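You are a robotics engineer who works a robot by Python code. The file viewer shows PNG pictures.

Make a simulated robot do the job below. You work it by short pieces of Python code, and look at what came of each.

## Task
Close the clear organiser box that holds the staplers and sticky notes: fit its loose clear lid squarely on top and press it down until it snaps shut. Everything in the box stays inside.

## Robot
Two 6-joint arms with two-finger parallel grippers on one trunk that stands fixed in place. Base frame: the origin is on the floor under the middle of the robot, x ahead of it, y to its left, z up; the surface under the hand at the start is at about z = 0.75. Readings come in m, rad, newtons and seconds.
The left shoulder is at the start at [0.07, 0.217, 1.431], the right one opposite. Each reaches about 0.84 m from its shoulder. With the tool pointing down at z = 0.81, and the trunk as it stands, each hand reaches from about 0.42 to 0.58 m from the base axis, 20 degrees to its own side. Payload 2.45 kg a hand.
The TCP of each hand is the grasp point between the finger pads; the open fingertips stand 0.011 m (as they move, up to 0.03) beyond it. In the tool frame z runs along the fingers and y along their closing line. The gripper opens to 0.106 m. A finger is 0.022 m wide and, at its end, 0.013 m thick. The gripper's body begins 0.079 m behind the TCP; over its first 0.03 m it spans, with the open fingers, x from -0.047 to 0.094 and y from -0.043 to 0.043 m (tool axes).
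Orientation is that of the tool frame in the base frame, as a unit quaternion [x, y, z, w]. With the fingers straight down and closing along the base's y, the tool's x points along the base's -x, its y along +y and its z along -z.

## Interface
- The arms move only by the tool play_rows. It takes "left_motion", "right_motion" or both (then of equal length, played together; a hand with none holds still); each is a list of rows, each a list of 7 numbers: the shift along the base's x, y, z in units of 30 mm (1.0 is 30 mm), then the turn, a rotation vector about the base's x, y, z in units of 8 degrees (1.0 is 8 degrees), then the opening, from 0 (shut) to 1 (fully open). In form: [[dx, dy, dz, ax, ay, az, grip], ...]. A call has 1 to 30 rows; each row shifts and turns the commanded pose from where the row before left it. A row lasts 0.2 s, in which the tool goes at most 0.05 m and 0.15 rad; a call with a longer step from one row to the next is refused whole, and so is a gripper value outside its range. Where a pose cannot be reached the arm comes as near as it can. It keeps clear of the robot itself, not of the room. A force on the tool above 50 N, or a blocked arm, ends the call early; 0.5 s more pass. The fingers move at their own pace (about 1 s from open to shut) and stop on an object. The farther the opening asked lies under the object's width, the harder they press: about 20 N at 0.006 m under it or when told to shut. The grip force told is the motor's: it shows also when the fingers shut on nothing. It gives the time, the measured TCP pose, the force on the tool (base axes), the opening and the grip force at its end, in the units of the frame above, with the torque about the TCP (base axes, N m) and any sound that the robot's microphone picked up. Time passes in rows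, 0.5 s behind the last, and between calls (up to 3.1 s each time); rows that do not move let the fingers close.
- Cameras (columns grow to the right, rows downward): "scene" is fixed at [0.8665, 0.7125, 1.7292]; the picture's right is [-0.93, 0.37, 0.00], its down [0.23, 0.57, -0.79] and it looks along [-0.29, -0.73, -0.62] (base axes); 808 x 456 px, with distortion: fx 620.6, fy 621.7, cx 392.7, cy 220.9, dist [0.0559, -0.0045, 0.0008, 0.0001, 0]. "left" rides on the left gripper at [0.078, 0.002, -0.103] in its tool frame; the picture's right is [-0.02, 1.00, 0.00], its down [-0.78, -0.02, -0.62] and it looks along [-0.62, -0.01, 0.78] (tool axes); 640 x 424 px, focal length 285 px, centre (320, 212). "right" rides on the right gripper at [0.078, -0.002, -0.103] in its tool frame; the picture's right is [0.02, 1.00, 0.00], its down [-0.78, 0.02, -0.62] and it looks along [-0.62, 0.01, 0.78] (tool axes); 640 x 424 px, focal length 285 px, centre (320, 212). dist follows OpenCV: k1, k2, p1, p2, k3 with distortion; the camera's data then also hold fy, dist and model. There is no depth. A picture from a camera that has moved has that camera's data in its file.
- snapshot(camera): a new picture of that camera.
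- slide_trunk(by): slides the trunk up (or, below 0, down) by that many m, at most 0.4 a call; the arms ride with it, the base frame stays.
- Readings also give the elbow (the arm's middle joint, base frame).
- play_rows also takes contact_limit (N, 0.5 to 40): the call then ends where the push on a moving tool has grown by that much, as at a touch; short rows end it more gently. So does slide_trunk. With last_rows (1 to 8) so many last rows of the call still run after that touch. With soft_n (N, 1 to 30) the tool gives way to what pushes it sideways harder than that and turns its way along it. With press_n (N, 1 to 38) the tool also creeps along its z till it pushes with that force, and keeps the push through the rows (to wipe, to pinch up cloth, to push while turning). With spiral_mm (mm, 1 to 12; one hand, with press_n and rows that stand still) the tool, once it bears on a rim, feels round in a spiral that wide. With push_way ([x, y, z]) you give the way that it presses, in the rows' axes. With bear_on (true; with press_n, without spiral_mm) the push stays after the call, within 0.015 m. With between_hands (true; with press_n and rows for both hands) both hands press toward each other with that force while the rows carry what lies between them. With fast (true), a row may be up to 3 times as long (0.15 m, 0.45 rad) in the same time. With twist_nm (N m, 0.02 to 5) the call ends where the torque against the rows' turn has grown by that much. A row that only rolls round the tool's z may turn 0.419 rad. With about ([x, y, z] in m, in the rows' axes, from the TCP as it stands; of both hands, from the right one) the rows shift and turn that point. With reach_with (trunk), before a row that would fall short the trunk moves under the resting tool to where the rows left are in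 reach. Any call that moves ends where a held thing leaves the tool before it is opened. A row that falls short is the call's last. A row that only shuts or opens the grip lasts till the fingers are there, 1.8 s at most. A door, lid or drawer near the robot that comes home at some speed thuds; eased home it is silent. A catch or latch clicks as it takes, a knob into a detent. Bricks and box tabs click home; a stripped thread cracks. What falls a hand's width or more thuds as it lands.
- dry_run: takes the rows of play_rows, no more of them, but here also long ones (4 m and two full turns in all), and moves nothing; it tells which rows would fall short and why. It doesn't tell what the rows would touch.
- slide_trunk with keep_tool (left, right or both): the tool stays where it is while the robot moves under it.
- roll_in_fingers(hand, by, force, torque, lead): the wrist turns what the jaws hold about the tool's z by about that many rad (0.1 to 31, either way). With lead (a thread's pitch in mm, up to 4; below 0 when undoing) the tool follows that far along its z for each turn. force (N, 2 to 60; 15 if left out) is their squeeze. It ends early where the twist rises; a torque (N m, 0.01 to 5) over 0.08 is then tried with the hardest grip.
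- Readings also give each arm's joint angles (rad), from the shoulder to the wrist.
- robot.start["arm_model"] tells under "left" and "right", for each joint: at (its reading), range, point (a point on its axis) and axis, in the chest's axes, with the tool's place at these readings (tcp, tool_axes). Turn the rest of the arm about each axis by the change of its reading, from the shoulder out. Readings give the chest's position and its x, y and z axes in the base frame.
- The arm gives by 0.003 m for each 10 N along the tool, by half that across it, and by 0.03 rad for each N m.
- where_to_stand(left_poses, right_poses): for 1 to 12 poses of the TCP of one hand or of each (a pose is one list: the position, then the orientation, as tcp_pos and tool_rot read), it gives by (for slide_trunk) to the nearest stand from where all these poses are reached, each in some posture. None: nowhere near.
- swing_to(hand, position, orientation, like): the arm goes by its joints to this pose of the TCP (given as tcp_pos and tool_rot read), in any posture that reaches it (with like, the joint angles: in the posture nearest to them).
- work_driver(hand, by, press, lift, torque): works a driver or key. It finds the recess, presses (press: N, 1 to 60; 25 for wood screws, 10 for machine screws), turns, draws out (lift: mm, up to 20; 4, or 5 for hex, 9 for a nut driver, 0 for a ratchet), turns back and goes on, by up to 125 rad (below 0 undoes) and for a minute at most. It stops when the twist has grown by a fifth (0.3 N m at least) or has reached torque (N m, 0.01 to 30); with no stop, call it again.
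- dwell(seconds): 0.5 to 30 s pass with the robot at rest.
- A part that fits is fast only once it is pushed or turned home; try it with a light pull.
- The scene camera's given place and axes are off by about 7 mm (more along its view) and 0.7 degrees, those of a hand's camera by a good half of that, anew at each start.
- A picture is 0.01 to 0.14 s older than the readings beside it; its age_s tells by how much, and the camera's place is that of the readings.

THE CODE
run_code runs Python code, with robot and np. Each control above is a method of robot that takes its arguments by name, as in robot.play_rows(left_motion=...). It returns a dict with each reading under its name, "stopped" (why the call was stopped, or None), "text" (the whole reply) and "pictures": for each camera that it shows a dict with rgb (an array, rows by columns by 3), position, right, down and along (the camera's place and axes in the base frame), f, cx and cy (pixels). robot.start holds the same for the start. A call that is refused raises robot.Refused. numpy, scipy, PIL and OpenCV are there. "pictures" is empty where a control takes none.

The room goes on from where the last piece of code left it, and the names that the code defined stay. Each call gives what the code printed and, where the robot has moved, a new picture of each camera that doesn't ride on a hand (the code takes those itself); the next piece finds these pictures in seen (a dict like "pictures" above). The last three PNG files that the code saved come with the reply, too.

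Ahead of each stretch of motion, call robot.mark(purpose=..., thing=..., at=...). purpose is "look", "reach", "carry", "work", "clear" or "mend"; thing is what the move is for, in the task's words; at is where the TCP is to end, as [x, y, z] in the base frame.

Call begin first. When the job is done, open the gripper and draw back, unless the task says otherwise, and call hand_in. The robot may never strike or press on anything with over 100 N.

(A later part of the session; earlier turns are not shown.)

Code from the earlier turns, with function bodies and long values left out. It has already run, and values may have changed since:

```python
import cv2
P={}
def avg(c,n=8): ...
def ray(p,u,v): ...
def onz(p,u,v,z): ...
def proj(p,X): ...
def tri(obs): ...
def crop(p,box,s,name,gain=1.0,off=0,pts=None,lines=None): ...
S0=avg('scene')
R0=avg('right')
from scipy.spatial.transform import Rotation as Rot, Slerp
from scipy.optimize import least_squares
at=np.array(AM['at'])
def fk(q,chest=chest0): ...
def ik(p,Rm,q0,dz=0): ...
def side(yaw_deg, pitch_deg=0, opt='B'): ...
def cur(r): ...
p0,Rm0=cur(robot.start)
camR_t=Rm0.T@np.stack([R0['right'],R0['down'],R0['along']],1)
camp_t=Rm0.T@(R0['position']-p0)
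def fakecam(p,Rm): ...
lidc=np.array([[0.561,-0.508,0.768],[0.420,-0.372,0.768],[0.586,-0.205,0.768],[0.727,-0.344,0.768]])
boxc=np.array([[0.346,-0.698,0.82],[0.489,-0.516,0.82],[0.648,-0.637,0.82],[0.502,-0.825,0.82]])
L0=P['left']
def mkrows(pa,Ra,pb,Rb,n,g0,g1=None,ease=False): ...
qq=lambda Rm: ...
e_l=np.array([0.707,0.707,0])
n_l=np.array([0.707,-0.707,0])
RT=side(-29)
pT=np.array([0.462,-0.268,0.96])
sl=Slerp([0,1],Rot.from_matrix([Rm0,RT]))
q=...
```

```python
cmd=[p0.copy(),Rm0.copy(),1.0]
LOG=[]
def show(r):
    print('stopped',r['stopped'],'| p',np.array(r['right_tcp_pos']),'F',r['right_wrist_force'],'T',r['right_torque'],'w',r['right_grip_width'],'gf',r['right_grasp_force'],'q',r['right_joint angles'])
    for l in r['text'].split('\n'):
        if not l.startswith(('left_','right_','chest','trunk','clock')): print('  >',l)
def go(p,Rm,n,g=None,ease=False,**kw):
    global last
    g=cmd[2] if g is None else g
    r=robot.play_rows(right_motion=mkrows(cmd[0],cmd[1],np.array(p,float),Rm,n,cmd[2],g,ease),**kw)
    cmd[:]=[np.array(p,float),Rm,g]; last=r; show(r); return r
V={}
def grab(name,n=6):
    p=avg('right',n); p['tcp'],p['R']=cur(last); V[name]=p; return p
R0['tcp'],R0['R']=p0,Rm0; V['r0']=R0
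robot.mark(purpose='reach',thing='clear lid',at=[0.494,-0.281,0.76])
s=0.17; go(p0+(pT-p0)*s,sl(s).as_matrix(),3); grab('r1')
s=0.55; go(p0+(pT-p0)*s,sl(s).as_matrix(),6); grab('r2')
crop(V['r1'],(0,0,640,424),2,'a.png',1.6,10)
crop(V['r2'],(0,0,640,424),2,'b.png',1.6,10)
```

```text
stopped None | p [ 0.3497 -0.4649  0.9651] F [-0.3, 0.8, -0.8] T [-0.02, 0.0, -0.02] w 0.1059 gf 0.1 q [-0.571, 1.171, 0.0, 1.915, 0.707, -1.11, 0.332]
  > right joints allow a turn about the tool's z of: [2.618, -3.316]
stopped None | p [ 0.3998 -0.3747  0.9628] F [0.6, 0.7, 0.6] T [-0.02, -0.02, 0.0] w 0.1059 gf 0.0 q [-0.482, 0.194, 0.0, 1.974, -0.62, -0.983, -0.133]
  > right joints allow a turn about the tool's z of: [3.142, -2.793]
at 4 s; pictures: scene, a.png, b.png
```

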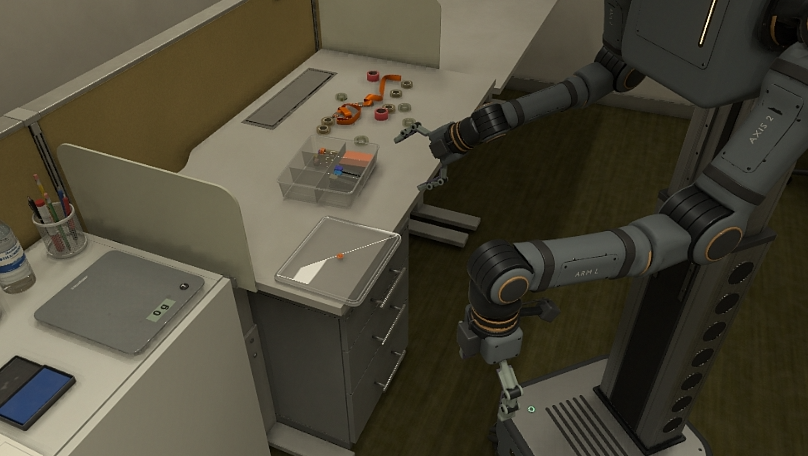

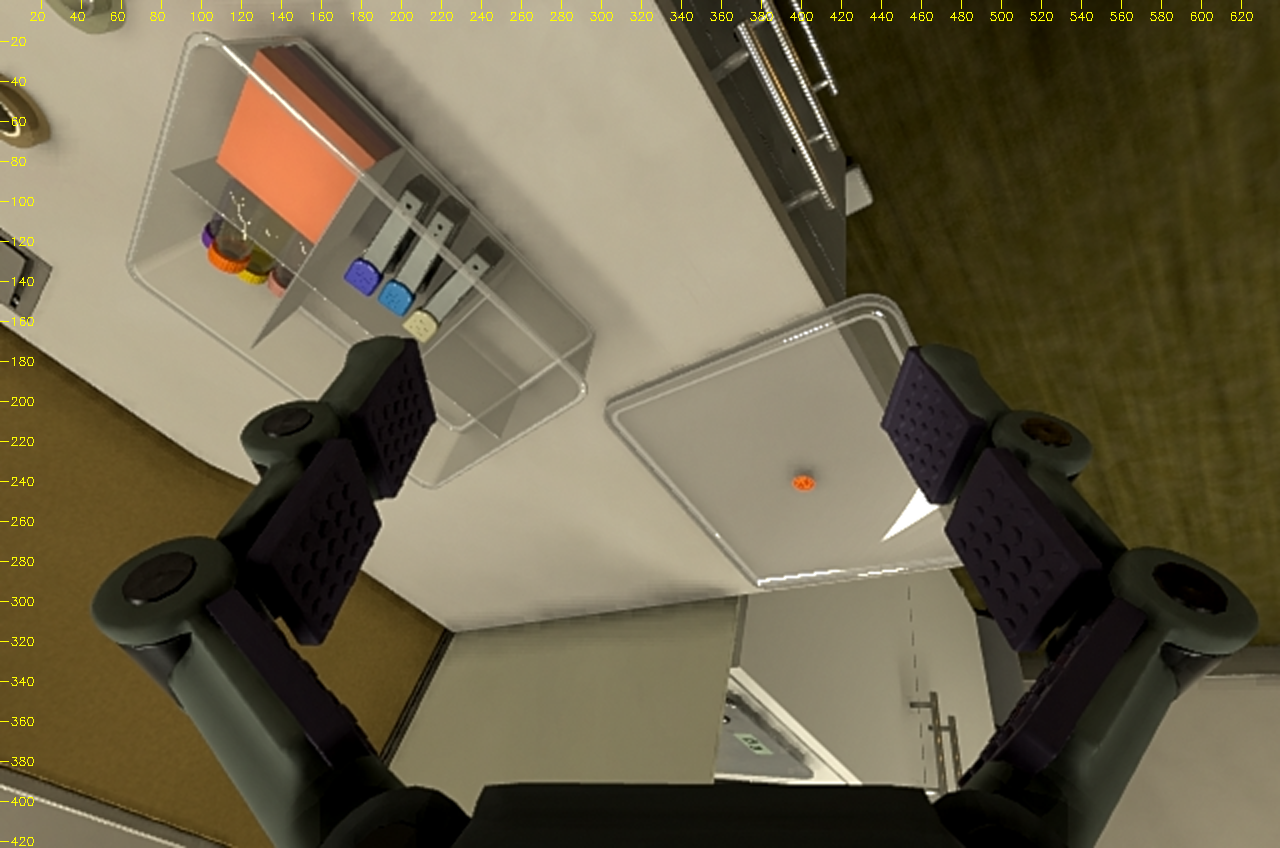

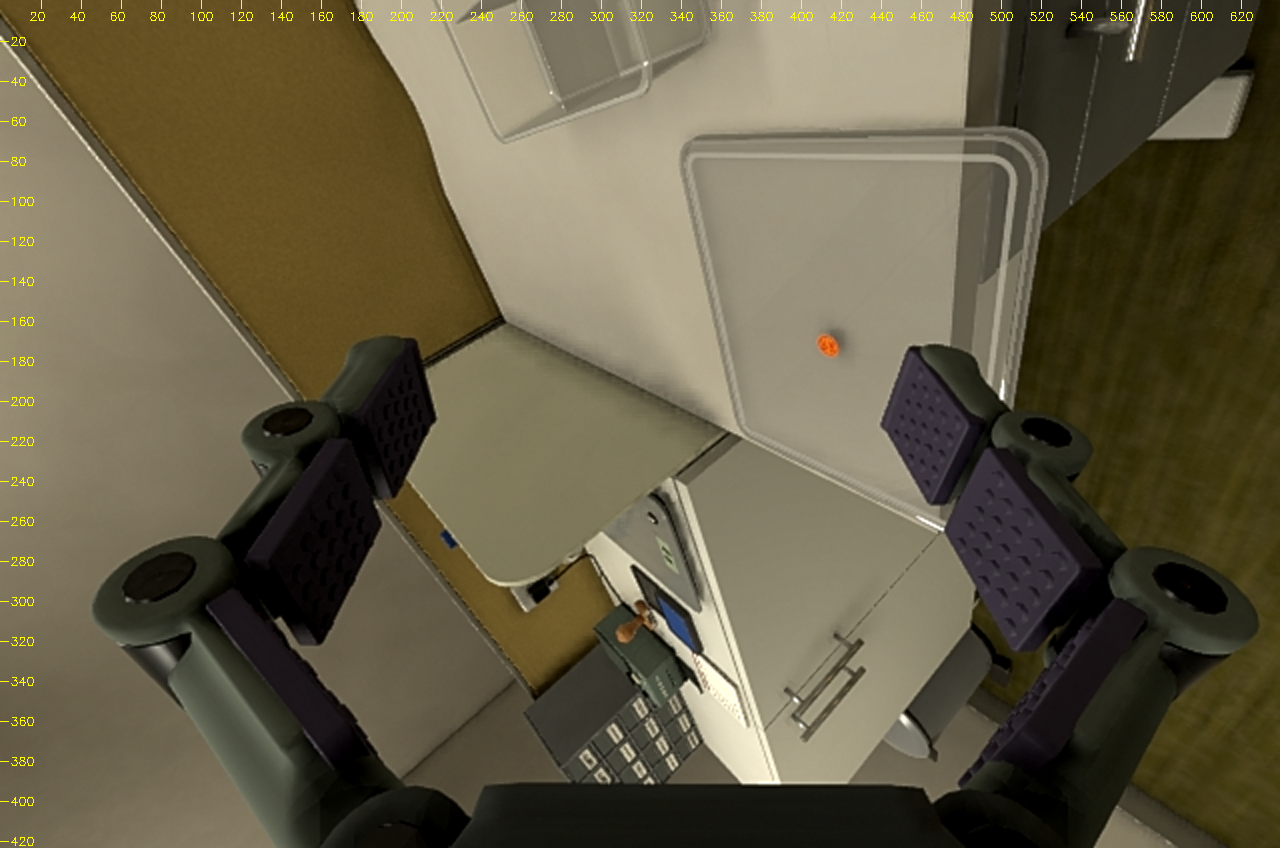

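```python
crop(V['r2'],(330,50,535,280),5,'a.png',1.8,15)
crop(V['r1'],(55,5,305,250),5,'b.png',2.2,35)
crop(V['r2'],(460,50,535,125),12,'c.png',1.8,10)
```

```text
at 4 s; pictures: a.png, b.png, c.png
```

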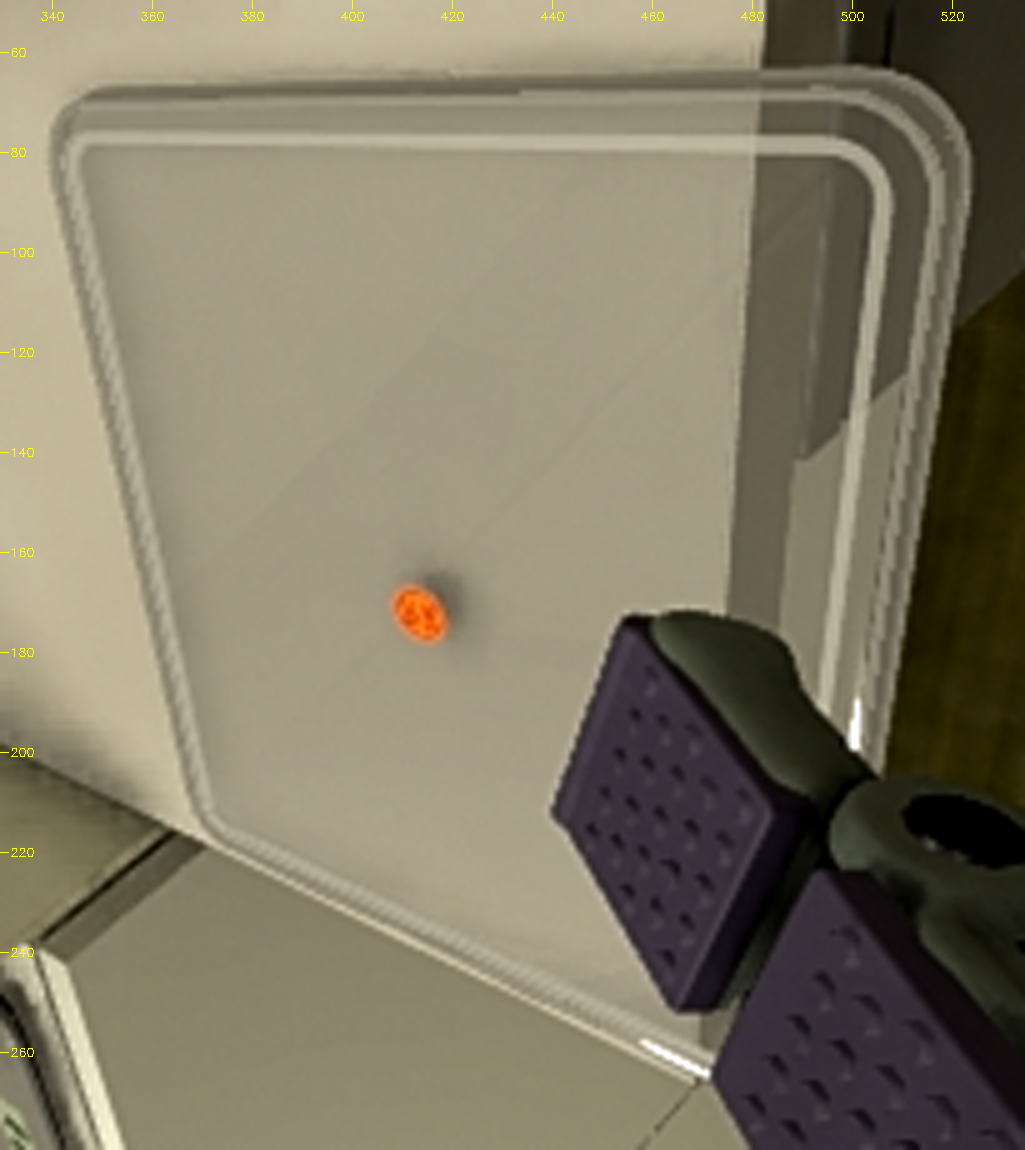

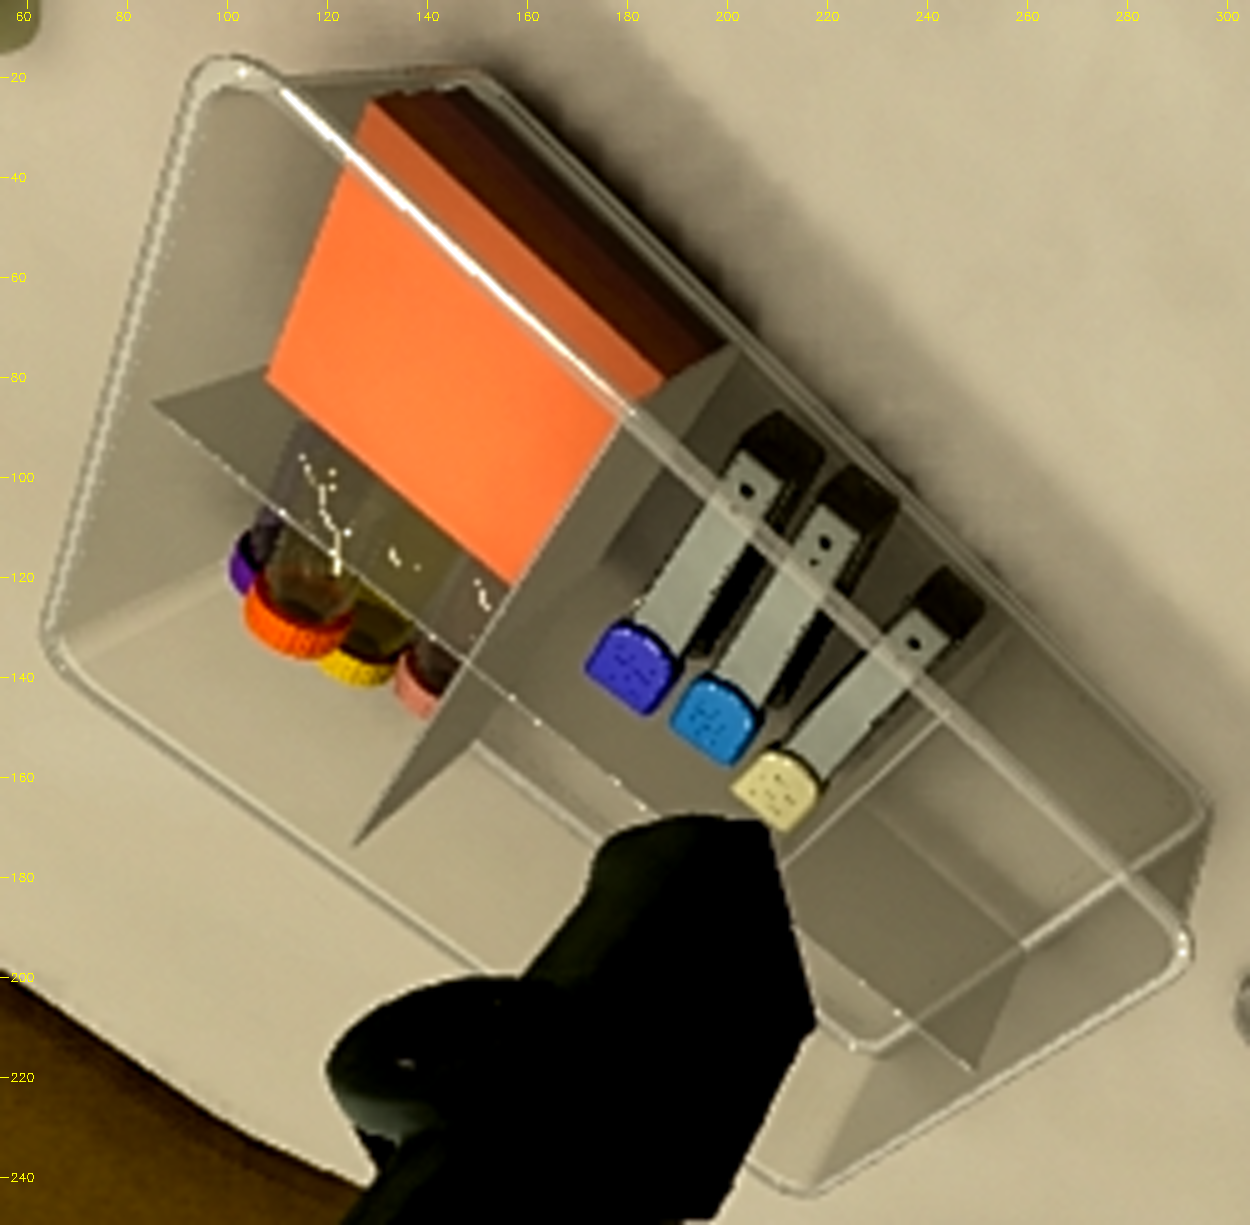

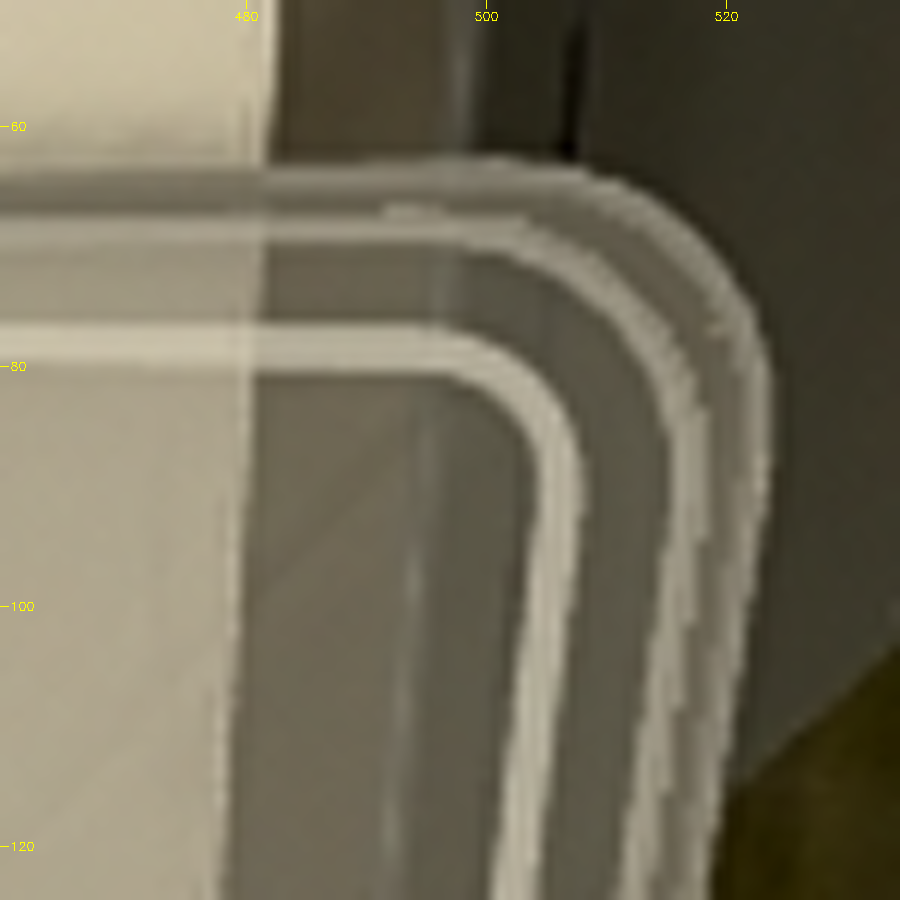

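```python
from scipy.ndimage import map_coordinates, gaussian_filter
def rrect(cx,cy,yaw,a,b,r,z,step=0.004):
    # returns pts, outward normals, side id.  a along e, b along n (n = e rotated -90)
    pts=[];nr=[];sid=[]
    na=int(0.21/step);nb=int(0.17/step)
    def line(p,q,n,N,k):
        for t in np.linspace(0,1,N): pts.append(np.array(p)+(np.array(q)-np.array(p))*t);nr.append(n);sid.append(k)
    def arc(c,a0,k):
        for t in np.linspace(0,1,7)[1:-1]:
            an=a0+t*np.pi/2;n=[np.cos(an),np.sin(an)];pts.append(np.array(c)+r*np.array(n));nr.append(n);sid.append(k)
    line((a,-b+r),(a,b-r),(1,0),nb,0);arc((a-r,b-r),0,4)
    line((a-r,b),(-a+r,b),(0,1),na,1);arc((-a+r,b-r),np.pi/2,5)
    line((-a,b-r),(-a,-b+r),(-1,0),nb,2);arc((-a+r,-b+r),np.pi,6)
    line((-a+r,-b),(a-r,-b),(0,-1),na,3);arc((a-r,-b+r),1.5*np.pi,7)
    pts=np.array(pts);nr=np.array(nr,float);c,s=np.cos(yaw),np.sin(yaw);M=np.array([[c,-s],[s,c]])
    return np.c_[pts@M.T+[cx,cy],np.full(len(pts),z)],np.c_[nr@M.T,np.zeros(len(pts))],np.array(sid)
# side 1 = near (robot) side, 3 = far side, 0 = left end, 2 = right end
def px(x0,y0,s,L): return [(x0+u/s-0.5,y0+v/s-0.5) for u,v in L]
ring={'r2':{2:px(330,50,5,[(150,139),(450,141),(780,145)]),3:px(330,50,5,[(88,250),(147,520),(203,780)]),1:px(330,50,5,[(878,230),(855,460),(830,680)]),0:px(330,50,5,[(300,872),(450,946),(600,1020)])},
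      'r0':{2:px(300,155,6,[(200,518),(460,316),(720,160)]),3:px(300,155,6,[(150,620),(380,785),(570,925)]),0:px(300,155,6,[(700,922),(1050,765)]),1:px(300,155,6,[(860,200)])}}
rim={'r1':{1:px(55,5,5,[(330,136),(630,410),(1120,880)]),2:px(55,5,5,[(180,140),(117,380),(62,590)]),3:px(55,5,5,[(120,720),(300,845),(470,965)]),0:px(55,5,5,[(1140,1000),(1000,1087),(860,1170)])},
     'r0':{1:px(40,100,5,[(420,180),(700,338),(1250,655)]),2:px(40,100,5,[(250,190),(170,440),(100,660)]),3:px(40,100,5,[(150,765),(320,835),(720,988),(900,1062)]),0:px(40,100,5,[(1290,785),(1150,910),(1020,1028)])}}
def sidefit(D,x0):
    def f(x):
        cx,cy,yaw,a,b,z=x;e=np.array([np.cos(yaw),np.sin(yaw),0]);n=np.array([-e[1],e[0],0]);c=np.array([cx,cy,z]);out=[]
        for v,d in D.items():
            for k,L in d.items():
                A,B={0:(c+a*e-b*n,c+a*e+b*n),1:(c+a*e+b*n,c-a*e+b*n),2:(c-a*e-b*n,c-a*e+b*n),3:(c+a*e-b*n,c-a*e-b*n)}[k]
                qa,qb=proj(V[v],np.array([A,B]));t=(qb-qa)/np.linalg.norm(qb-qa)
                out+=[(q[0]-qa[0])*t[1]-(q[1]-qa[1])*t[0] for q in L]
        return out
    s=least_squares(f,x0);print(s.x,np.degrees(s.x[2]),np.round(s.fun,1));return s.x
xl=sidefit(ring,[0.573,-0.357,0.78,0.115,0.095,0.768])
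xb=sidefit(rim,[0.497,-0.668,0.9,0.115,0.095,0.82])
print(tri([(V['r0'],413.2,259),(V['r2'],413.4,172.2),(V['r1'],401.3,241)]))
for u in [(481.5,55),(482.5,30),(476,150)]: print(onz(V['r2'],*u,0.755))
for u in [(523.5,85),(516,140),(508,190)]: print('skirt',onz(V['r2'],*u,0.755))
```

```text
[ 0.5724 -0.3569  0.7945  0.1174  0.0986  0.7654] 45.52089044752181 [ 1.6  1.6  1.3 -1.9 -1.8 -1.7 -0.3 -0.9 -0.8  1.7  1.4  1.1 -3.4 -0.4 -3.8  1.3  1.5  2.1 -1.8 -2.9  2.7]
[ 0.5036 -0.6734  0.9117  0.1228  0.1037  0.8151] 52.233950822970726 [-1.7 -2.3  0.   1.2  0.6  0.1 -0.2 -0.9 -1.1  0.6  0.3  0.7  1.6  1.1  1.3 -0.3 -0.7 -1.1  0.1  0.8  0.2  0.9 -0.7 -0.4 -0.4]
(array([ 0.5734, -0.3583,  0.7659]), [array([-0.3, -2.2]), array([-2.3,  2.3]), array([ 0. , -0.5])])
[ 0.427 -0.401  0.755]
[ 0.4145 -0.4143  0.755 ]
[ 0.4888 -0.338   0.755 ]
skirt [ 0.4191 -0.3603  0.755 ]
skirt [ 0.4521 -0.326   0.755 ]
skirt [ 0.491  -0.2871  0.755 ]
at 4 s; pictures: none, as the robot has not moved
```

```python
pT=np.array([0.452,-0.265,0.96])
t=robot.dry_run(right_motion=mkrows(cmd[0],cmd[1],pT,RT,8,1,0.5))['text'];print(t)
if 'every row' in t:
    go(pT,RT,8,0.5); grab('r3')
    crop(V['r3'],(0,0,640,424),2,'a.png',1.6,10)
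```

```text
every row is in reach
stopped None | p [ 0.4497 -0.2634  0.9611] F [-0.1, 0.8, -0.2] T [0.0, -0.05, 0.02] w 0.0536 gf 0.0 q [-0.368, -0.152, 0.0, 1.424, -2.438, -0.723, 0.846]
  > right joints allow a turn about the tool's z of: [2.094, -3.84]
at 7 s; pictures: scene, a.png
```

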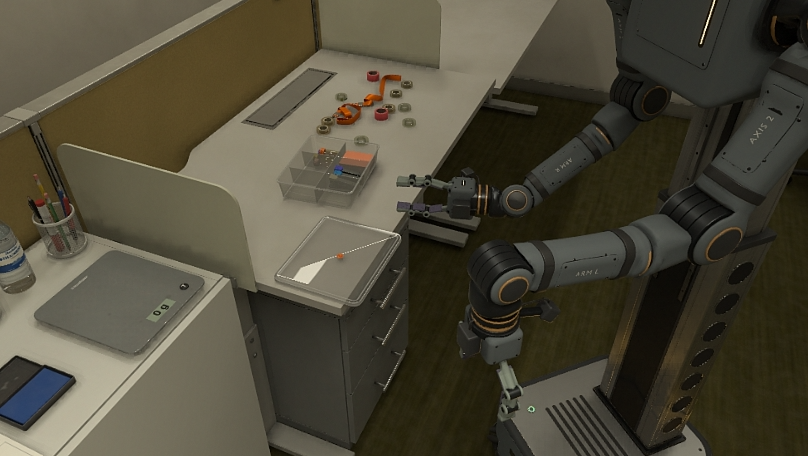

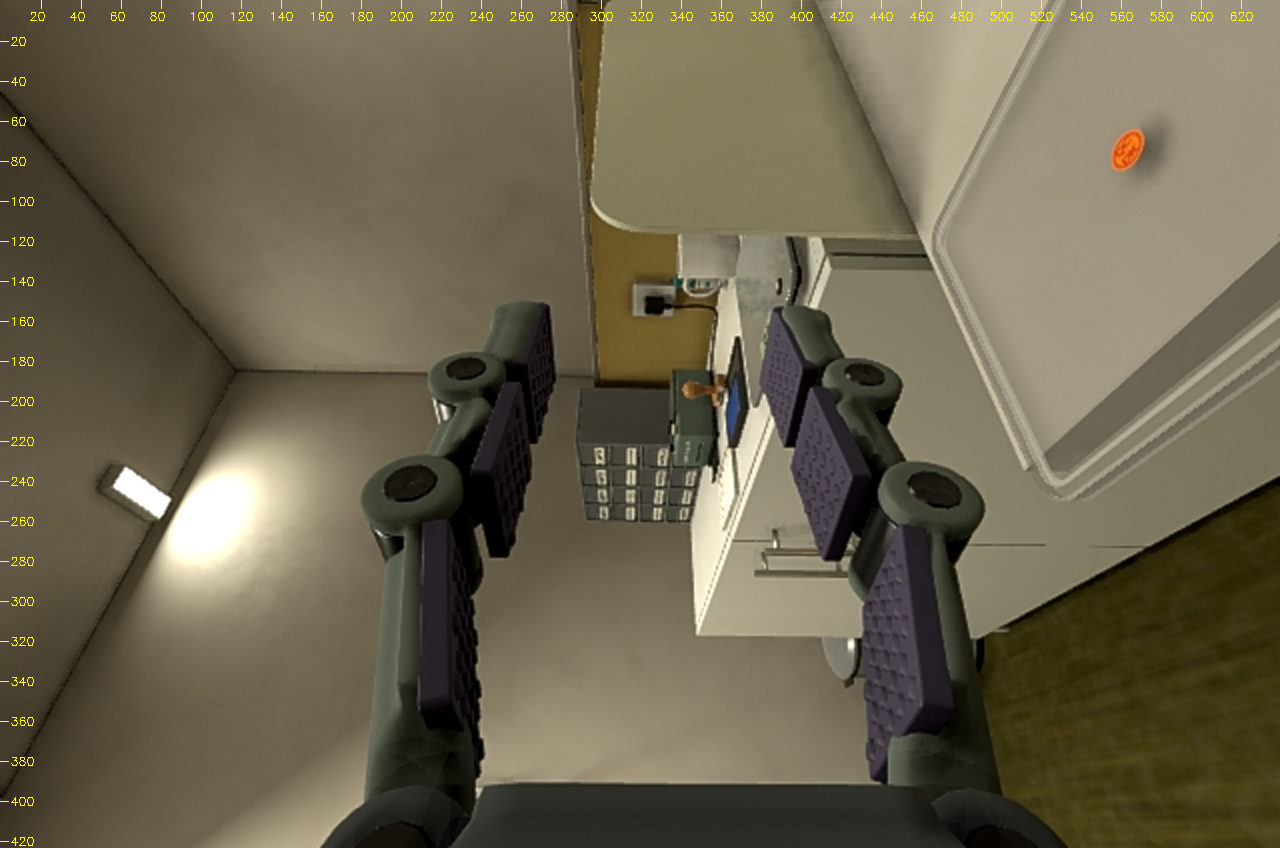

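```python
last=robot.slide_trunk(by=-0.12); show(last); cmd[0]=cmd[0]+[0,0,-0.12]; grab('r4')
print(last['chest position'],last['left_tcp_pos'])
crop(V['r4'],(0,0,640,424),2,'a.png',1.6,10)
crop(V['r4'],(360,0,640,270),4,'b.png',1.6,10)
```

```text
stopped None | p [ 0.4489 -0.2642  0.8422] F [0.7, 0.4, 0.0] T [0.0, 0.01, -0.03] w 0.0536 gf 0.0 q [-0.37, -0.152, 0.0, 1.424, -2.44, -0.724, 0.846]
[0.0023, -0.0001, 1.3091] [0.531, 0.2162, 0.8502]
at 10 s; pictures: scene, a.png, b.png
```

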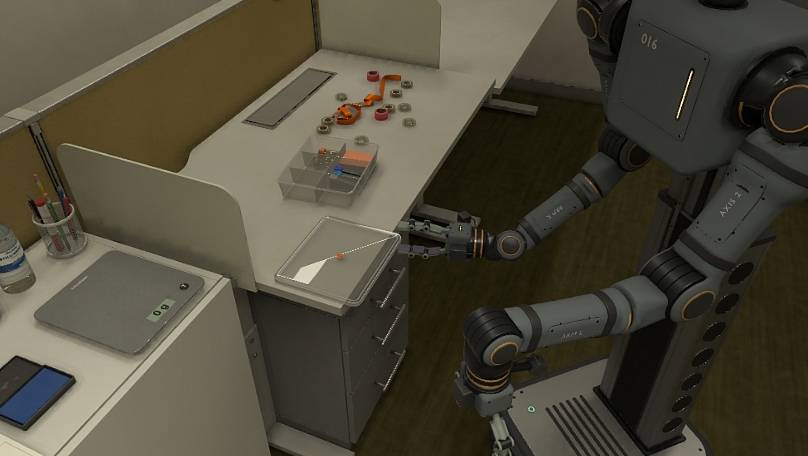

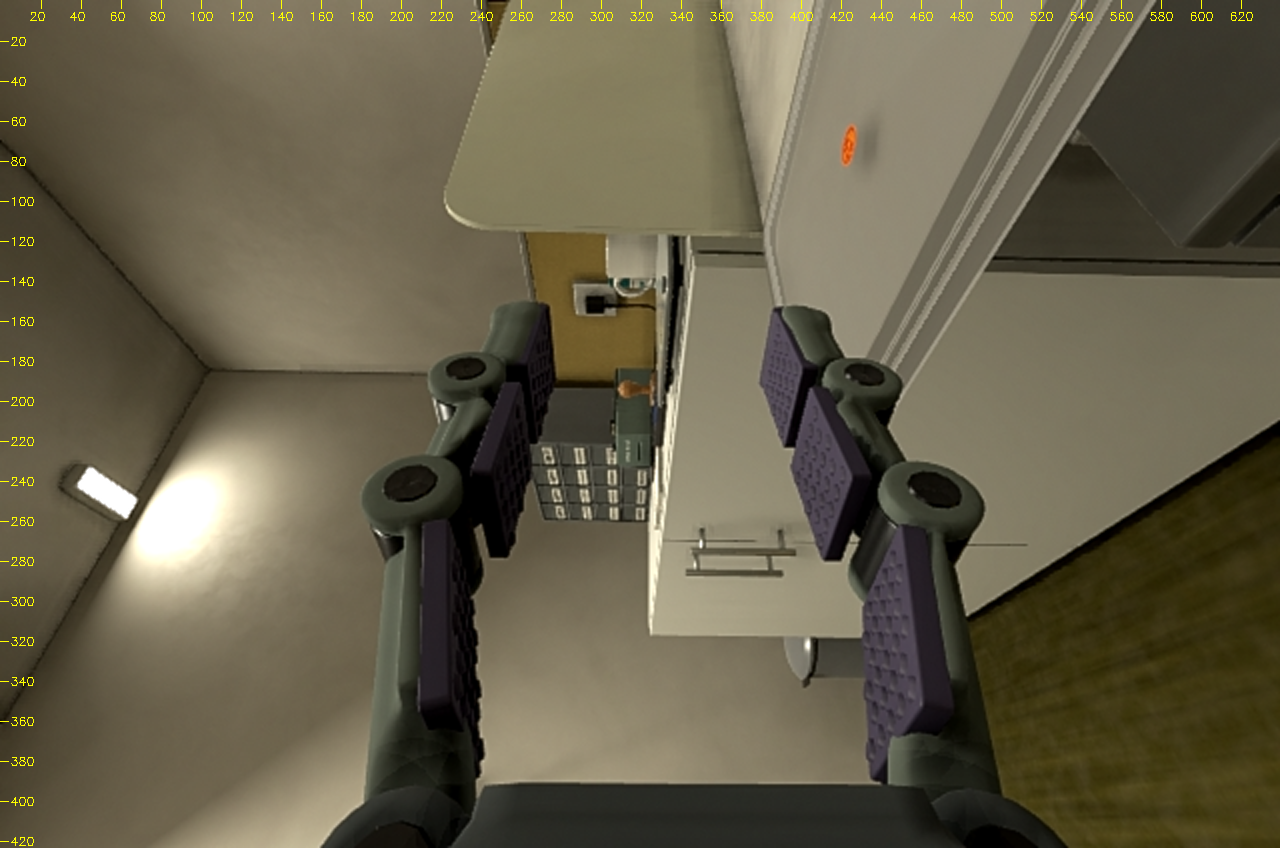

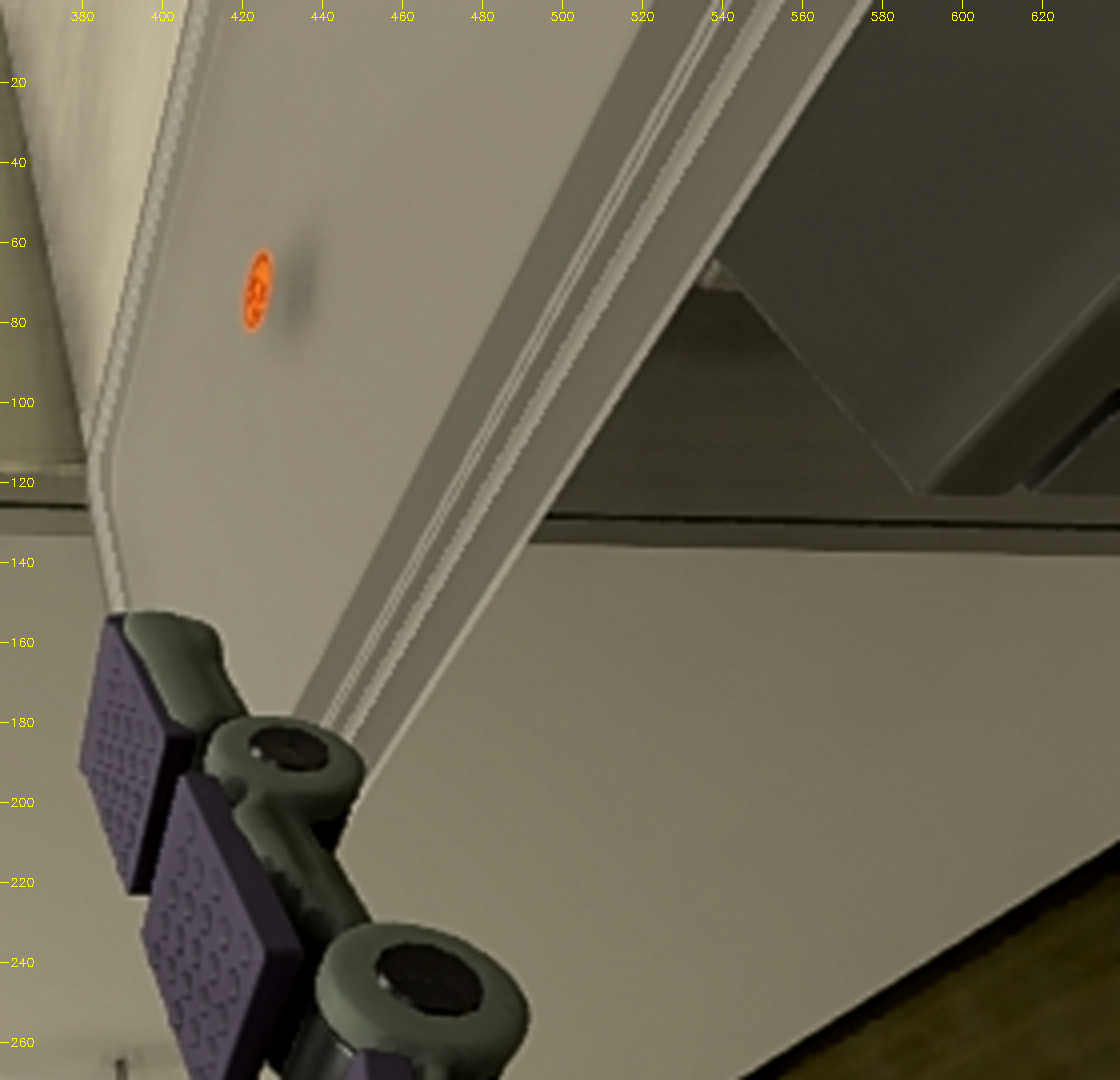

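```python
V['s0']=S0
def gray(p): return p['rgb'].mean(2)
def dotc(p,u,v,rad=14):
    a=p['rgb'];m=np.clip(a[...,0]-a[...,2]-45,0,25)/25
    y,x=np.mgrid[:a.shape[0],:a.shape[1]];m=m*(((x-u)**2+(y-v)**2)<rad**2)
    m=cv2.morphologyEx(m,cv2.MORPH_CLOSE,np.ones((3,3)))
    return (m*x).sum()/m.sum(),(m*y).sum()/m.sum()
dots={k:dotc(V[k],*u) for k,u in dict(r0=(413,259),r1=(401,241),r2=(413,172),r3=(563,74),r4=(424,72),s0=(339,255)).items()}
print(dots)
# finger mask & SIFT matches
def fmask(k):
    m=np.full((424,640),255,np.uint8)
    if k in('r0','r1','r2'):
        cv2.fillPoly(m,[np.array([(170,160),(222,160),(225,215),(200,330),(260,385),(440,385),(470,330),(432,215),(450,165),(500,165),(635,280),(640,424),(30,424),(35,280)])],0)
    else:
        cv2.fillPoly(m,[np.array([(240,143),(283,143),(283,230),(250,385),(425,385),(372,190),(380,145),(425,145),(500,240),(545,424),(150,424),(172,240)])],0)
    return m
sift=cv2.SIFT_create(contrastThreshold=0.012)
KP={}
for k in ['r0','r1','r2','r3','r4']:
    g=cv2.resize(np.clip(gray(V[k])*1.5,0,255).astype(np.uint8),None,fx=2,fy=2,interpolation=cv2.INTER_CUBIC)
    kp,de=sift.detectAndCompute(g,cv2.resize(fmask(k),None,fx=2,fy=2)); KP[k]=(np.array([q.pt for q in kp])/2-0.375,de)
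MT=[]
ks=list(KP)
for i in range(5):
  for j in range(i+1,5):
    a,b=ks[i],ks[j];ms=cv2.BFMatcher().knnMatch(KP[a][1],KP[b][1],k=2);n=0;seenp=set()
    for m,m2 in ms:
        if m.distance<0.72*m2.distance:
            ua,ub=KP[a][0][m.queryIdx],KP[b][0][m.trainIdx]
            if tuple(ua.round()) in seenp: continue
            X,res=tri([(V[a],*ua),(V[b],*ub)])
            if np.abs(res).max()<5 and (X-V[a]['position'])@V[a]['along']>0.15: MT.append((a,b,ua,ub));n+=1;seenp.add(tuple(ua.round()))
    print(a,b,n)
crop(V['r3'],(235,140,425,240),7,'a.png',2.2,10)
crop(V['r2'],(160,160,230,260),8,'b.png',2.2,10)
crop(V['r2'],(430,160,500,260),8,'c.png',2.2,10)
```

```text
{'r0': (np.float64(413.4892450442851), np.float64(259.4424293547026)), 'r1': (np.float64(401.3906944581646), np.float64(241.2420231156772)), 'r2': (np.float64(413.5277054667163), np.float64(172.4184455187802)), 'r3': (np.float64(563.3024787704029), np.float64(74.60699452395438)), 'r4': (np.float64(423.9808004814927), np.float64(72.19319891664159)), 's0': (np.float64(339.56107628802937), np.float64(255.39122458339705))}
r0 r1 91
r0 r2 9
r0 r3 0
r0 r4 1
r1 r2 25
r1 r3 4
r1 r4 3
r2 r3 80
r2 r4 30
r3 r4 121
at 10 s; pictures: a.png, b.png, c.png
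```

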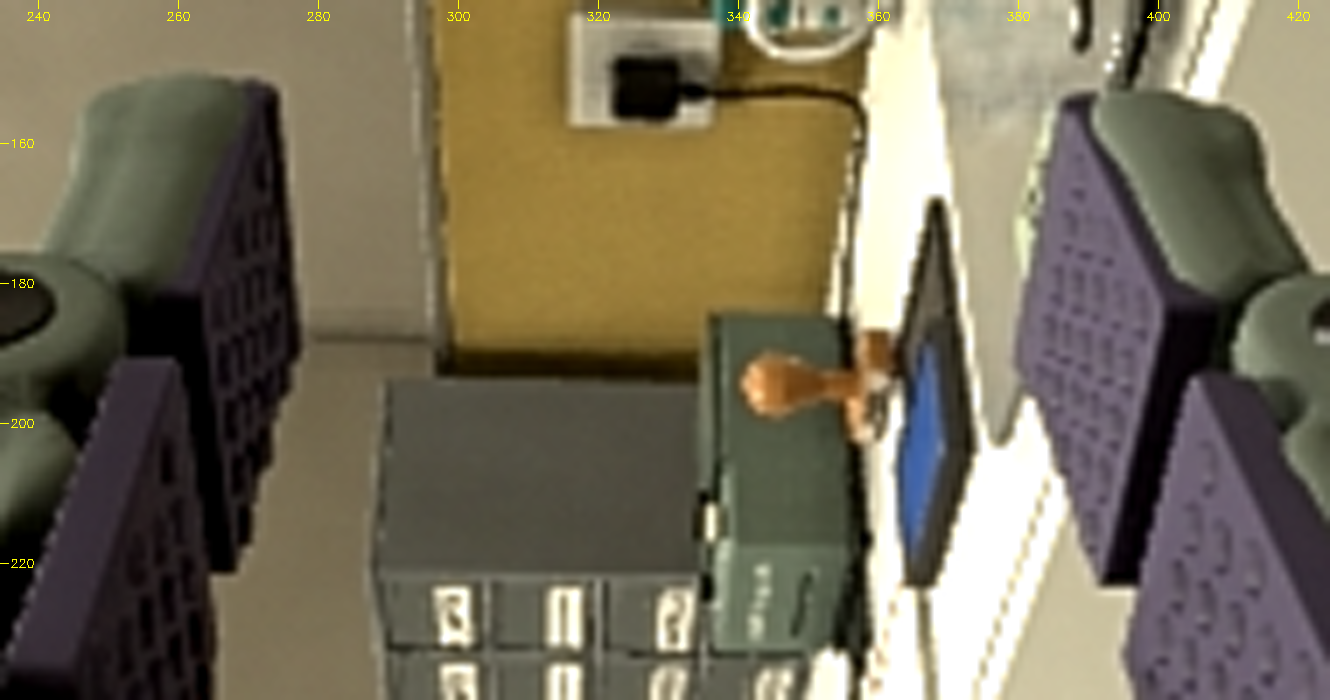

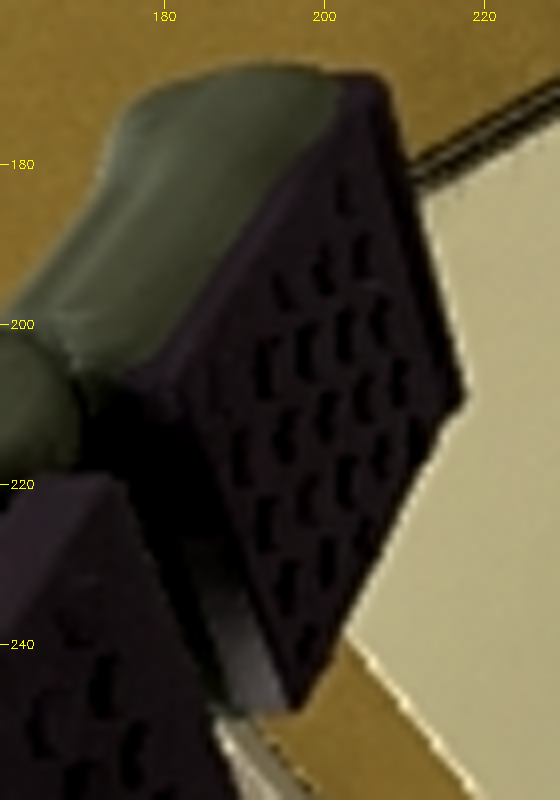

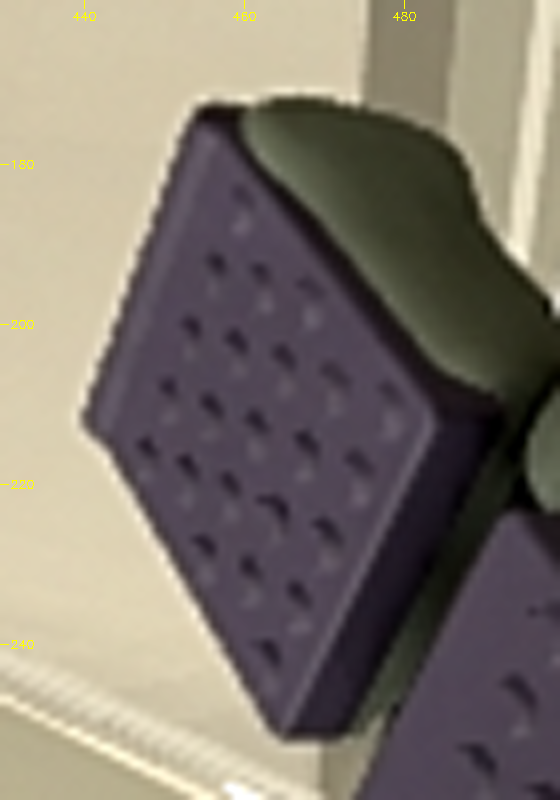

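```python
camR_nom=np.mean([V[k]['R'].T@np.stack([V[k]['right'],V[k]['down'],V[k]['along']],1) for k in ks],0)
U,_,Wt=np.linalg.svd(camR_nom);camR_nom=U@Wt
camp_nom=np.mean([V[k]['R'].T@(V[k]['position']-V[k]['tcp']) for k in ks],0)
print(camp_nom,[ (V[k]['R'].T@(V[k]['position']-V[k]['tcp'])).round(4) for k in ks])
FING={0.1059:dict(nt=[(207.7,170),(453.6,173.5)],ft=[(217.8,209),(439.7,212)],nb=[(181.5,208.5),(483.5,211.5)],fb=[(196.5,248.3),(464.5,251.7)]),
      0.0536:dict(nt=[(274,152.5),(386.3,154)],ft=[(277.5,189.5),(379.7,191.3)],nb=[(263,181.5),(401,183)],fb=[(268.5,221),(392.3,223)])}
def mkcam(pos,C,base):
    d={k:base[k] for k in('f','cx','cy','fy','dist','rgb') if k in base}
    d.update(position=pos,right=C[:,0],down=C[:,1],along=C[:,2]);return d
def camC(p): return np.stack([p['right'],p['down'],p['along']],1)
def handcam(p,he,dv=np.zeros(6)):
    # tool pose from the picture's own camera data
    Rt=camC(p)@camR_nom.T; pt=p['position']-Rt@camp_nom
    Rt=Rot.from_rotvec(dv[3:]).as_matrix()@Rt; pt=pt+dv[:3]
    c=mkcam(pt+Rt@(camp_nom+he[:3]),Rt@Rot.from_rotvec(he[3:]).as_matrix()@camR_nom,p); c['tcp']=pt;c['R']=Rt; return c
def scenecam(p,sc): return mkcam(p['position']+sc[:3],Rot.from_rotvec(sc[3:]).as_matrix()@camC(p),p)
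def rays(c,U):
    U=np.atleast_2d(U);d=np.c_[(U[:,0]-c['cx'])/c['f'],(U[:,1]-c['cy'])/c['f'],np.ones(len(U))]@camC(c).T
    return d/np.linalg.norm(d,axis=1)[:,None]
from collections import defaultdict
MG=defaultdict(list)
for a,b,ua,ub in MT: MG[(a,b)].append(np.r_[ua,ub])
MG={k:np.array(v) for k,v in MG.items() if len(v)>5}
def epi(ca,cb,M):
    da,db=rays(ca,M[:,:2]),rays(cb,M[:,2:]);t=cb['position']-ca['position'];t/=np.linalg.norm(t)
    na,nb=np.cross(t,da),np.cross(t,db)
    return 285*(na*db).sum(1)/np.sqrt((na**2).sum(1)+(nb**2).sum(1))
def sideres(C,D,x):
    cx,cy,yaw,a,b,z=x;e=np.array([np.cos(yaw),np.sin(yaw),0]);n=np.array([-e[1],e[0],0]);c=np.array([cx,cy,z]);out=[]
    for v,d in D.items():
        for k,L in d.items():
            A,B={0:(c+a*e-b*n,c+a*e+b*n),1:(c+a*e+b*n,c-a*e+b*n),2:(c-a*e-b*n,c-a*e+b*n),3:(c+a*e-b*n,c-a*e-b*n)}[k]
            qa,qb=proj(C[v],np.array([A,B]));t=(qb-qa)/np.linalg.norm(qb-qa)
            out+=[(q[0]-qa[0])*t[1]-(q[1]-qa[1])*t[0] for q in L]
    return np.array(out)
def fingres(he,fp):
    c=mkcam(camp_nom+he[:3],Rot.from_rotvec(he[3:]).as_matrix()@camR_nom,dict(f=284.9,cx=320,cy=212));out=[]
    hw,dy,Lp=fp[:3]
    for (w,d),zt in zip(FING.items(),fp[3:5]):
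        for k,(uL,uR) in d.items():
            x=hw if k[0]=='n' else -hw; z=zt if k[1]=='t' else zt-Lp
            out+=list((proj(c,np.array([[x,-w/2-dy,z],[x,w/2+dy,z]]))-np.array([uL,uR])).ravel())
    return np.array(out)
def unpack(x):
    he,sc=x[:6],x[6:12];dv={k:x[12+6*i:18+6*i] for i,k in enumerate(ks)};o=12+6*len(ks)
    C={k:handcam(V[k],he,dv[k]) for k in ks};C['s0']=scenecam(V['s0'],sc)
    return he,sc,dv,C,x[o:]
def F(x,verbose=False):
    he,sc,dv,C,y=unpack(x);fp=y[:5];dot=y[5:8];L=y[8:14];B=y[14:20]
    parts=dict(prior=np.r_[he[:3]/0.003,he[3:]/0.006,sc[:3]/0.006,sc[3:]/0.01,np.concatenate([np.r_[d[:3]/0.0008,d[3:]/0.002] for d in dv.values()]),(fp[0]-0.011)/0.001,fp[1]/0.0007,(fp[3]-0.011)/0.001],
      epi=np.concatenate([epi(C[a],C[b],M) for (a,b),M in MG.items()])/0.5,
      fing=fingres(he,fp)/0.8,
      dot=np.concatenate([proj(C[k],dot)[0]-u for k,u in dots.items()])/0.25,
      ring=sideres(C,ring,L)/0.7,rim=sideres(C,rim,B)/0.7)
    if verbose:
        for k,v in parts.items(): print(k,np.round(np.median(np.abs(v)),2),np.round(v,1) if len(v)<60 else '')
    return np.concatenate(list(parts.values()))
x0=np.r_[np.zeros(12+30),0.011,0,0.025,0.011,0.026,0.573,-0.358,0.766,xl,xb]
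sol=least_squares(F,x0,loss='soft_l1',x_scale=0.001)
F(sol.x,True);he,sc,dv,C,y=unpack(sol.x)
print('he',he,'sc',sc,'\nfp',y[:5],'dot',y[5:8],'\nlid',y[8:14],'\nbox',y[14:20])
```

```text
[ 0.079  -0.0025 -0.1036] [array([ 0.0786, -0.0011, -0.1037]), array([ 0.0805, -0.0026, -0.1029]), array([ 0.0793, -0.0027, -0.105 ]), array([ 0.079 , -0.0035, -0.1038]), array([ 0.0775, -0.0024, -0.1023])]
prior 0.34 [-1.7 -1.3  2.  -0.4 -0.2  0.6  0.3 -0.  -0.1  0.1 -0.6  0.7 -1.8 -0.1  0.7 -1.4 -0.7  0.   0.5  0.5 -0.3  0.3  0.   0.3  1.7  0.1 -0.   0.6 -0.
 -0.   0.3  0.1 -0.  -0.6  0.2 -0.3 -1.  -0.7 -0.2  0.4  0.1  0.2 -0.3  1.7 -0.5]
epi 0.4 
fing 1.17 [-1.4 -0.2  1.5  0.  -1.3 -0.4  1.7 -0.5  2.3 -0.9 -1.3  0.3  1.9  1.4 -1.8  0.9 -2.1 -0.8  1.7 -0.4 -2.2 -1.1  1.7 -1.5  1.1  0.5 -1.2  1.1  0.3
  0.7 -1.5  0.1]
dot 0.21 [-0.3 -0.3  0.2  0.5  0.1  0.6 -0.  -0.1  0.2 -0.3 -0.   0. ]
ring 0.43 [-0.1  0.  -0.3  0.4  0.1  0.   1.1 -0.1 -0.4  0.1 -0.4 -1.  -0.6  4.3  0.2 -0.7 -0.4  0.6  1.4  0.5 -0.6]
rim 0.4 [-0.7 -1.5  1.9  0.9  0.  -0.8  0.4 -0.4 -0.7  0.2 -0.2  0.4  0.3 -0.1  0.7  0.3 -0.1 -0.7 -0.6  0.5 -0.1  1.  -0.3  0.  -0.1]
he [-0.005  -0.004   0.0059 -0.0026 -0.0012  0.0036] sc [ 0.002  -0.     -0.0005  0.0014 -0.0065  0.0068] 
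fp [0.0107 0.0012 0.027  0.0105 0.0285] dot [ 0.5864 -0.3601  0.7589] 
lid [ 0.5864 -0.3587  0.7878  0.1198  0.099   0.7594] 
box [ 0.517  -0.6839  0.9086  0.127   0.1071  0.8019]
at 10 s; pictures: none, as the robot has not moved
```

```python
print(Rot.from_matrix(camC(V['r3'])@camC(V['r4']).T).as_rotvec(),V['r3']['position']-V['r4']['position'],V['r3']['tcp']-V['r4']['tcp'])
cm={'r1':(p0+(np.array([0.462,-0.268,0.96])-p0)*0.17,sl(0.17).as_matrix()),'r2':(p0+(np.array([0.462,-0.268,0.96])-p0)*0.55,sl(0.55).as_matrix()),'r3':(pT,RT),'r4':(pT-[0,0,0.12],RT)}
for k,(p,Rm) in cm.items():
    c=handcam(V[k],np.zeros(6))
    print(k,'cam-derived tcp - cmd',c['tcp']-p,Rot.from_matrix(c['R']@Rm.T).as_rotvec(),'read - cmd',V[k]['tcp']-p,Rot.from_matrix(V[k]['R']@Rm.T).as_rotvec())
for i in range(3):
    r=robot.snapshot(camera='right');print(r['pictures']['right']['position'],r.get('right_tcp_pos'),r.get('right_tool_rot'))
def fingres(he,fp):
    c=mkcam(camp_nom+he[:3],Rot.from_rotvec(he[3:]).as_matrix()@camR_nom,dict(f=284.9,cx=320,cy=212));out=[]
    for w,d in FING.items():
        for k,(uL,uR) in d.items():
            dl,dr=rays(c,[uL,uR]);o=c['position']
            A=o+dl*(-w/2-o[1])/dl[1];B=o+dr*(w/2-o[1])/dr[1]
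            dd=(A-B);m=(dl+dr)/2;m[1]=0;m/=np.linalg.norm(m);n=np.cross([0,1,0],m)
            out+=[dd@m/0.0005*(w/2)/0.14/2,dd@n/0.0005]
    return np.array(out)
sol=least_squares(F,x0,loss='soft_l1',x_scale=0.001)
F(sol.x,True);he,sc,dv,C,y=unpack(sol.x)
sd=np.sqrt(np.diag(np.linalg.pinv(sol.jac.T@sol.jac)))
print('he',he,sd[:6],'sc',sc,'\ndot',y[5:8],sd[47:50],'\nlid',y[8:14],sd[50:56],'\nbox',y[14:20],sd[56:62])
c=mkcam(camp_nom+he[:3],Rot.from_rotvec(he[3:]).as_matrix()@camR_nom,dict(f=284.9,cx=320,cy=212))
for w,d in FING.items():
    for k,(uL,uR) in d.items():
        dl,dr=rays(c,[uL,uR]);o=c['position'];print(w,k,o+dl*(-w/2-o[1])/dl[1],o+dr*(w/2-o[1])/dr[1])
```

```text
[0.0004 0.0015 0.0008] [-0.0012  0.0002  0.12  ] [0.0008 0.0008 0.1189]
r1 cam-derived tcp - cmd [-0.0028  0.0018  0.0019] [-0.001   0.0016 -0.0021] read - cmd [-0.0017  0.0025  0.0024] [ 0.0003  0.0046 -0.0009]
r2 cam-derived tcp - cmd [-0.0033  0.0019  0.0022] [-0.0008  0.001   0.004 ] read - cmd [-0.0022  0.0014  0.0014] [ 0.0004 -0.0005  0.0037]
r3 cam-derived tcp - cmd [-0.0025  0.0016  0.002 ] [-0.0022 -0.002   0.0042] read - cmd [-0.0023  0.0016  0.0011] [-0.0029 -0.0034  0.005 ]
r4 cam-derived tcp - cmd [-0.0013  0.0013  0.0021] [-0.0026 -0.0035  0.0034] read - cmd [-0.0031  0.0008  0.0022] [-0.0029 -0.0034  0.005 ]
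[ 0.3219 -0.283   0.8442] None None
[ 0.3219 -0.283   0.8442] None None
[ 0.3219 -0.283   0.8442] None None
prior 0.29 [-0.4 -1.2  1.6  0.  -0.6  0.8  0.3 -0.  -0.   0.  -0.5  0.5 -2.  -0.3  0.2 -1.6 -0.5 -0.1  0.4  0.2 -0.4  0.1  0.2  0.2  2.  -0.   0.   0.6  0.2
  0.3  0.1  0.5 -0.3 -0.6 -0.  -0.5 -0.5 -0.3  0.5  0.3  0.1  0.1  0.  -0.   0. ]
epi 0.41 
fing 0.31 [ 0.  -0.3 -0.1 -0.1 -0.3 -1.1 -0.2  0.1  0.2 -0.4  0.3  0.4 -0.3 -0.6  0.1  0.4]
dot 0.14 [-0.4 -0.4  0.1  0.4 -0.1  0.7  0.2  0.   0.  -0.2 -0.   0. ]
ring 0.3 [-0.2  0.  -0.2  0.2  0.   0.1  1.  -0.1 -0.3  0.1 -0.4 -0.9 -0.6  4.3  0.2 -0.7 -0.3  0.8  1.3  0.5 -0.8]
rim 0.38 [-0.6 -1.5  1.8  0.7  0.  -0.6  0.4 -0.4 -0.7  0.3 -0.2  0.3  0.4 -0.1  0.6  0.2 -0.1 -0.4 -0.5  0.5 -0.2  0.9 -0.2 -0.  -0.3]
code15:20: RuntimeWarning: invalid value encountered in sqrt
  sd=np.sqrt(np.diag(np.linalg.pinv(sol.jac.T@sol.jac)))
he [-0.0012 -0.0035  0.0049  0.     -0.0037  0.0046] [0.002  0.0004 0.0012 0.0022 0.0029 0.0018] sc [ 0.0016 -0.0002 -0.0002  0.0003 -0.0047  0.0053] 
dot [ 0.5826 -0.3614  0.7605] [0.0032 0.0011 0.0014] 
lid [ 0.5825 -0.3601  0.7892  0.1194  0.0989  0.761 ] [0.004  0.0013 0.0053 0.0014 0.001  0.0025] 
box [ 0.5136 -0.6848  0.9073  0.127   0.1077  0.8035] [0.0057 0.004  0.0042 0.0025 0.0023 0.005 ]
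0.1059 nt [ 0.0149 -0.0529  0.008 ] [0.015  0.0529 0.008 ]
0.1059 ft [-0.0062 -0.0529  0.0079] [-0.0064  0.0529  0.0081]
0.1059 nb [ 0.0162 -0.0529 -0.0206] [ 0.0162  0.0529 -0.0198]
0.1059 fb [-0.0039 -0.0529 -0.0202] [-0.0041  0.0529 -0.02  ]
0.0536 nt [ 0.0148 -0.0268  0.0254] [0.0152 0.0268 0.0249]
0.0536 ft [-0.0068 -0.0268  0.0259] [-0.0062  0.0268  0.0247]
0.0536 nb [ 0.0183 -0.0268 -0.0058] [ 0.0177  0.0268 -0.0045]
0.0536 fb [-0.0025 -0.0268 -0.0048] [-0.0023  0.0268 -0.0051]
at 10 s; pictures: none, as the robot has not moved
```

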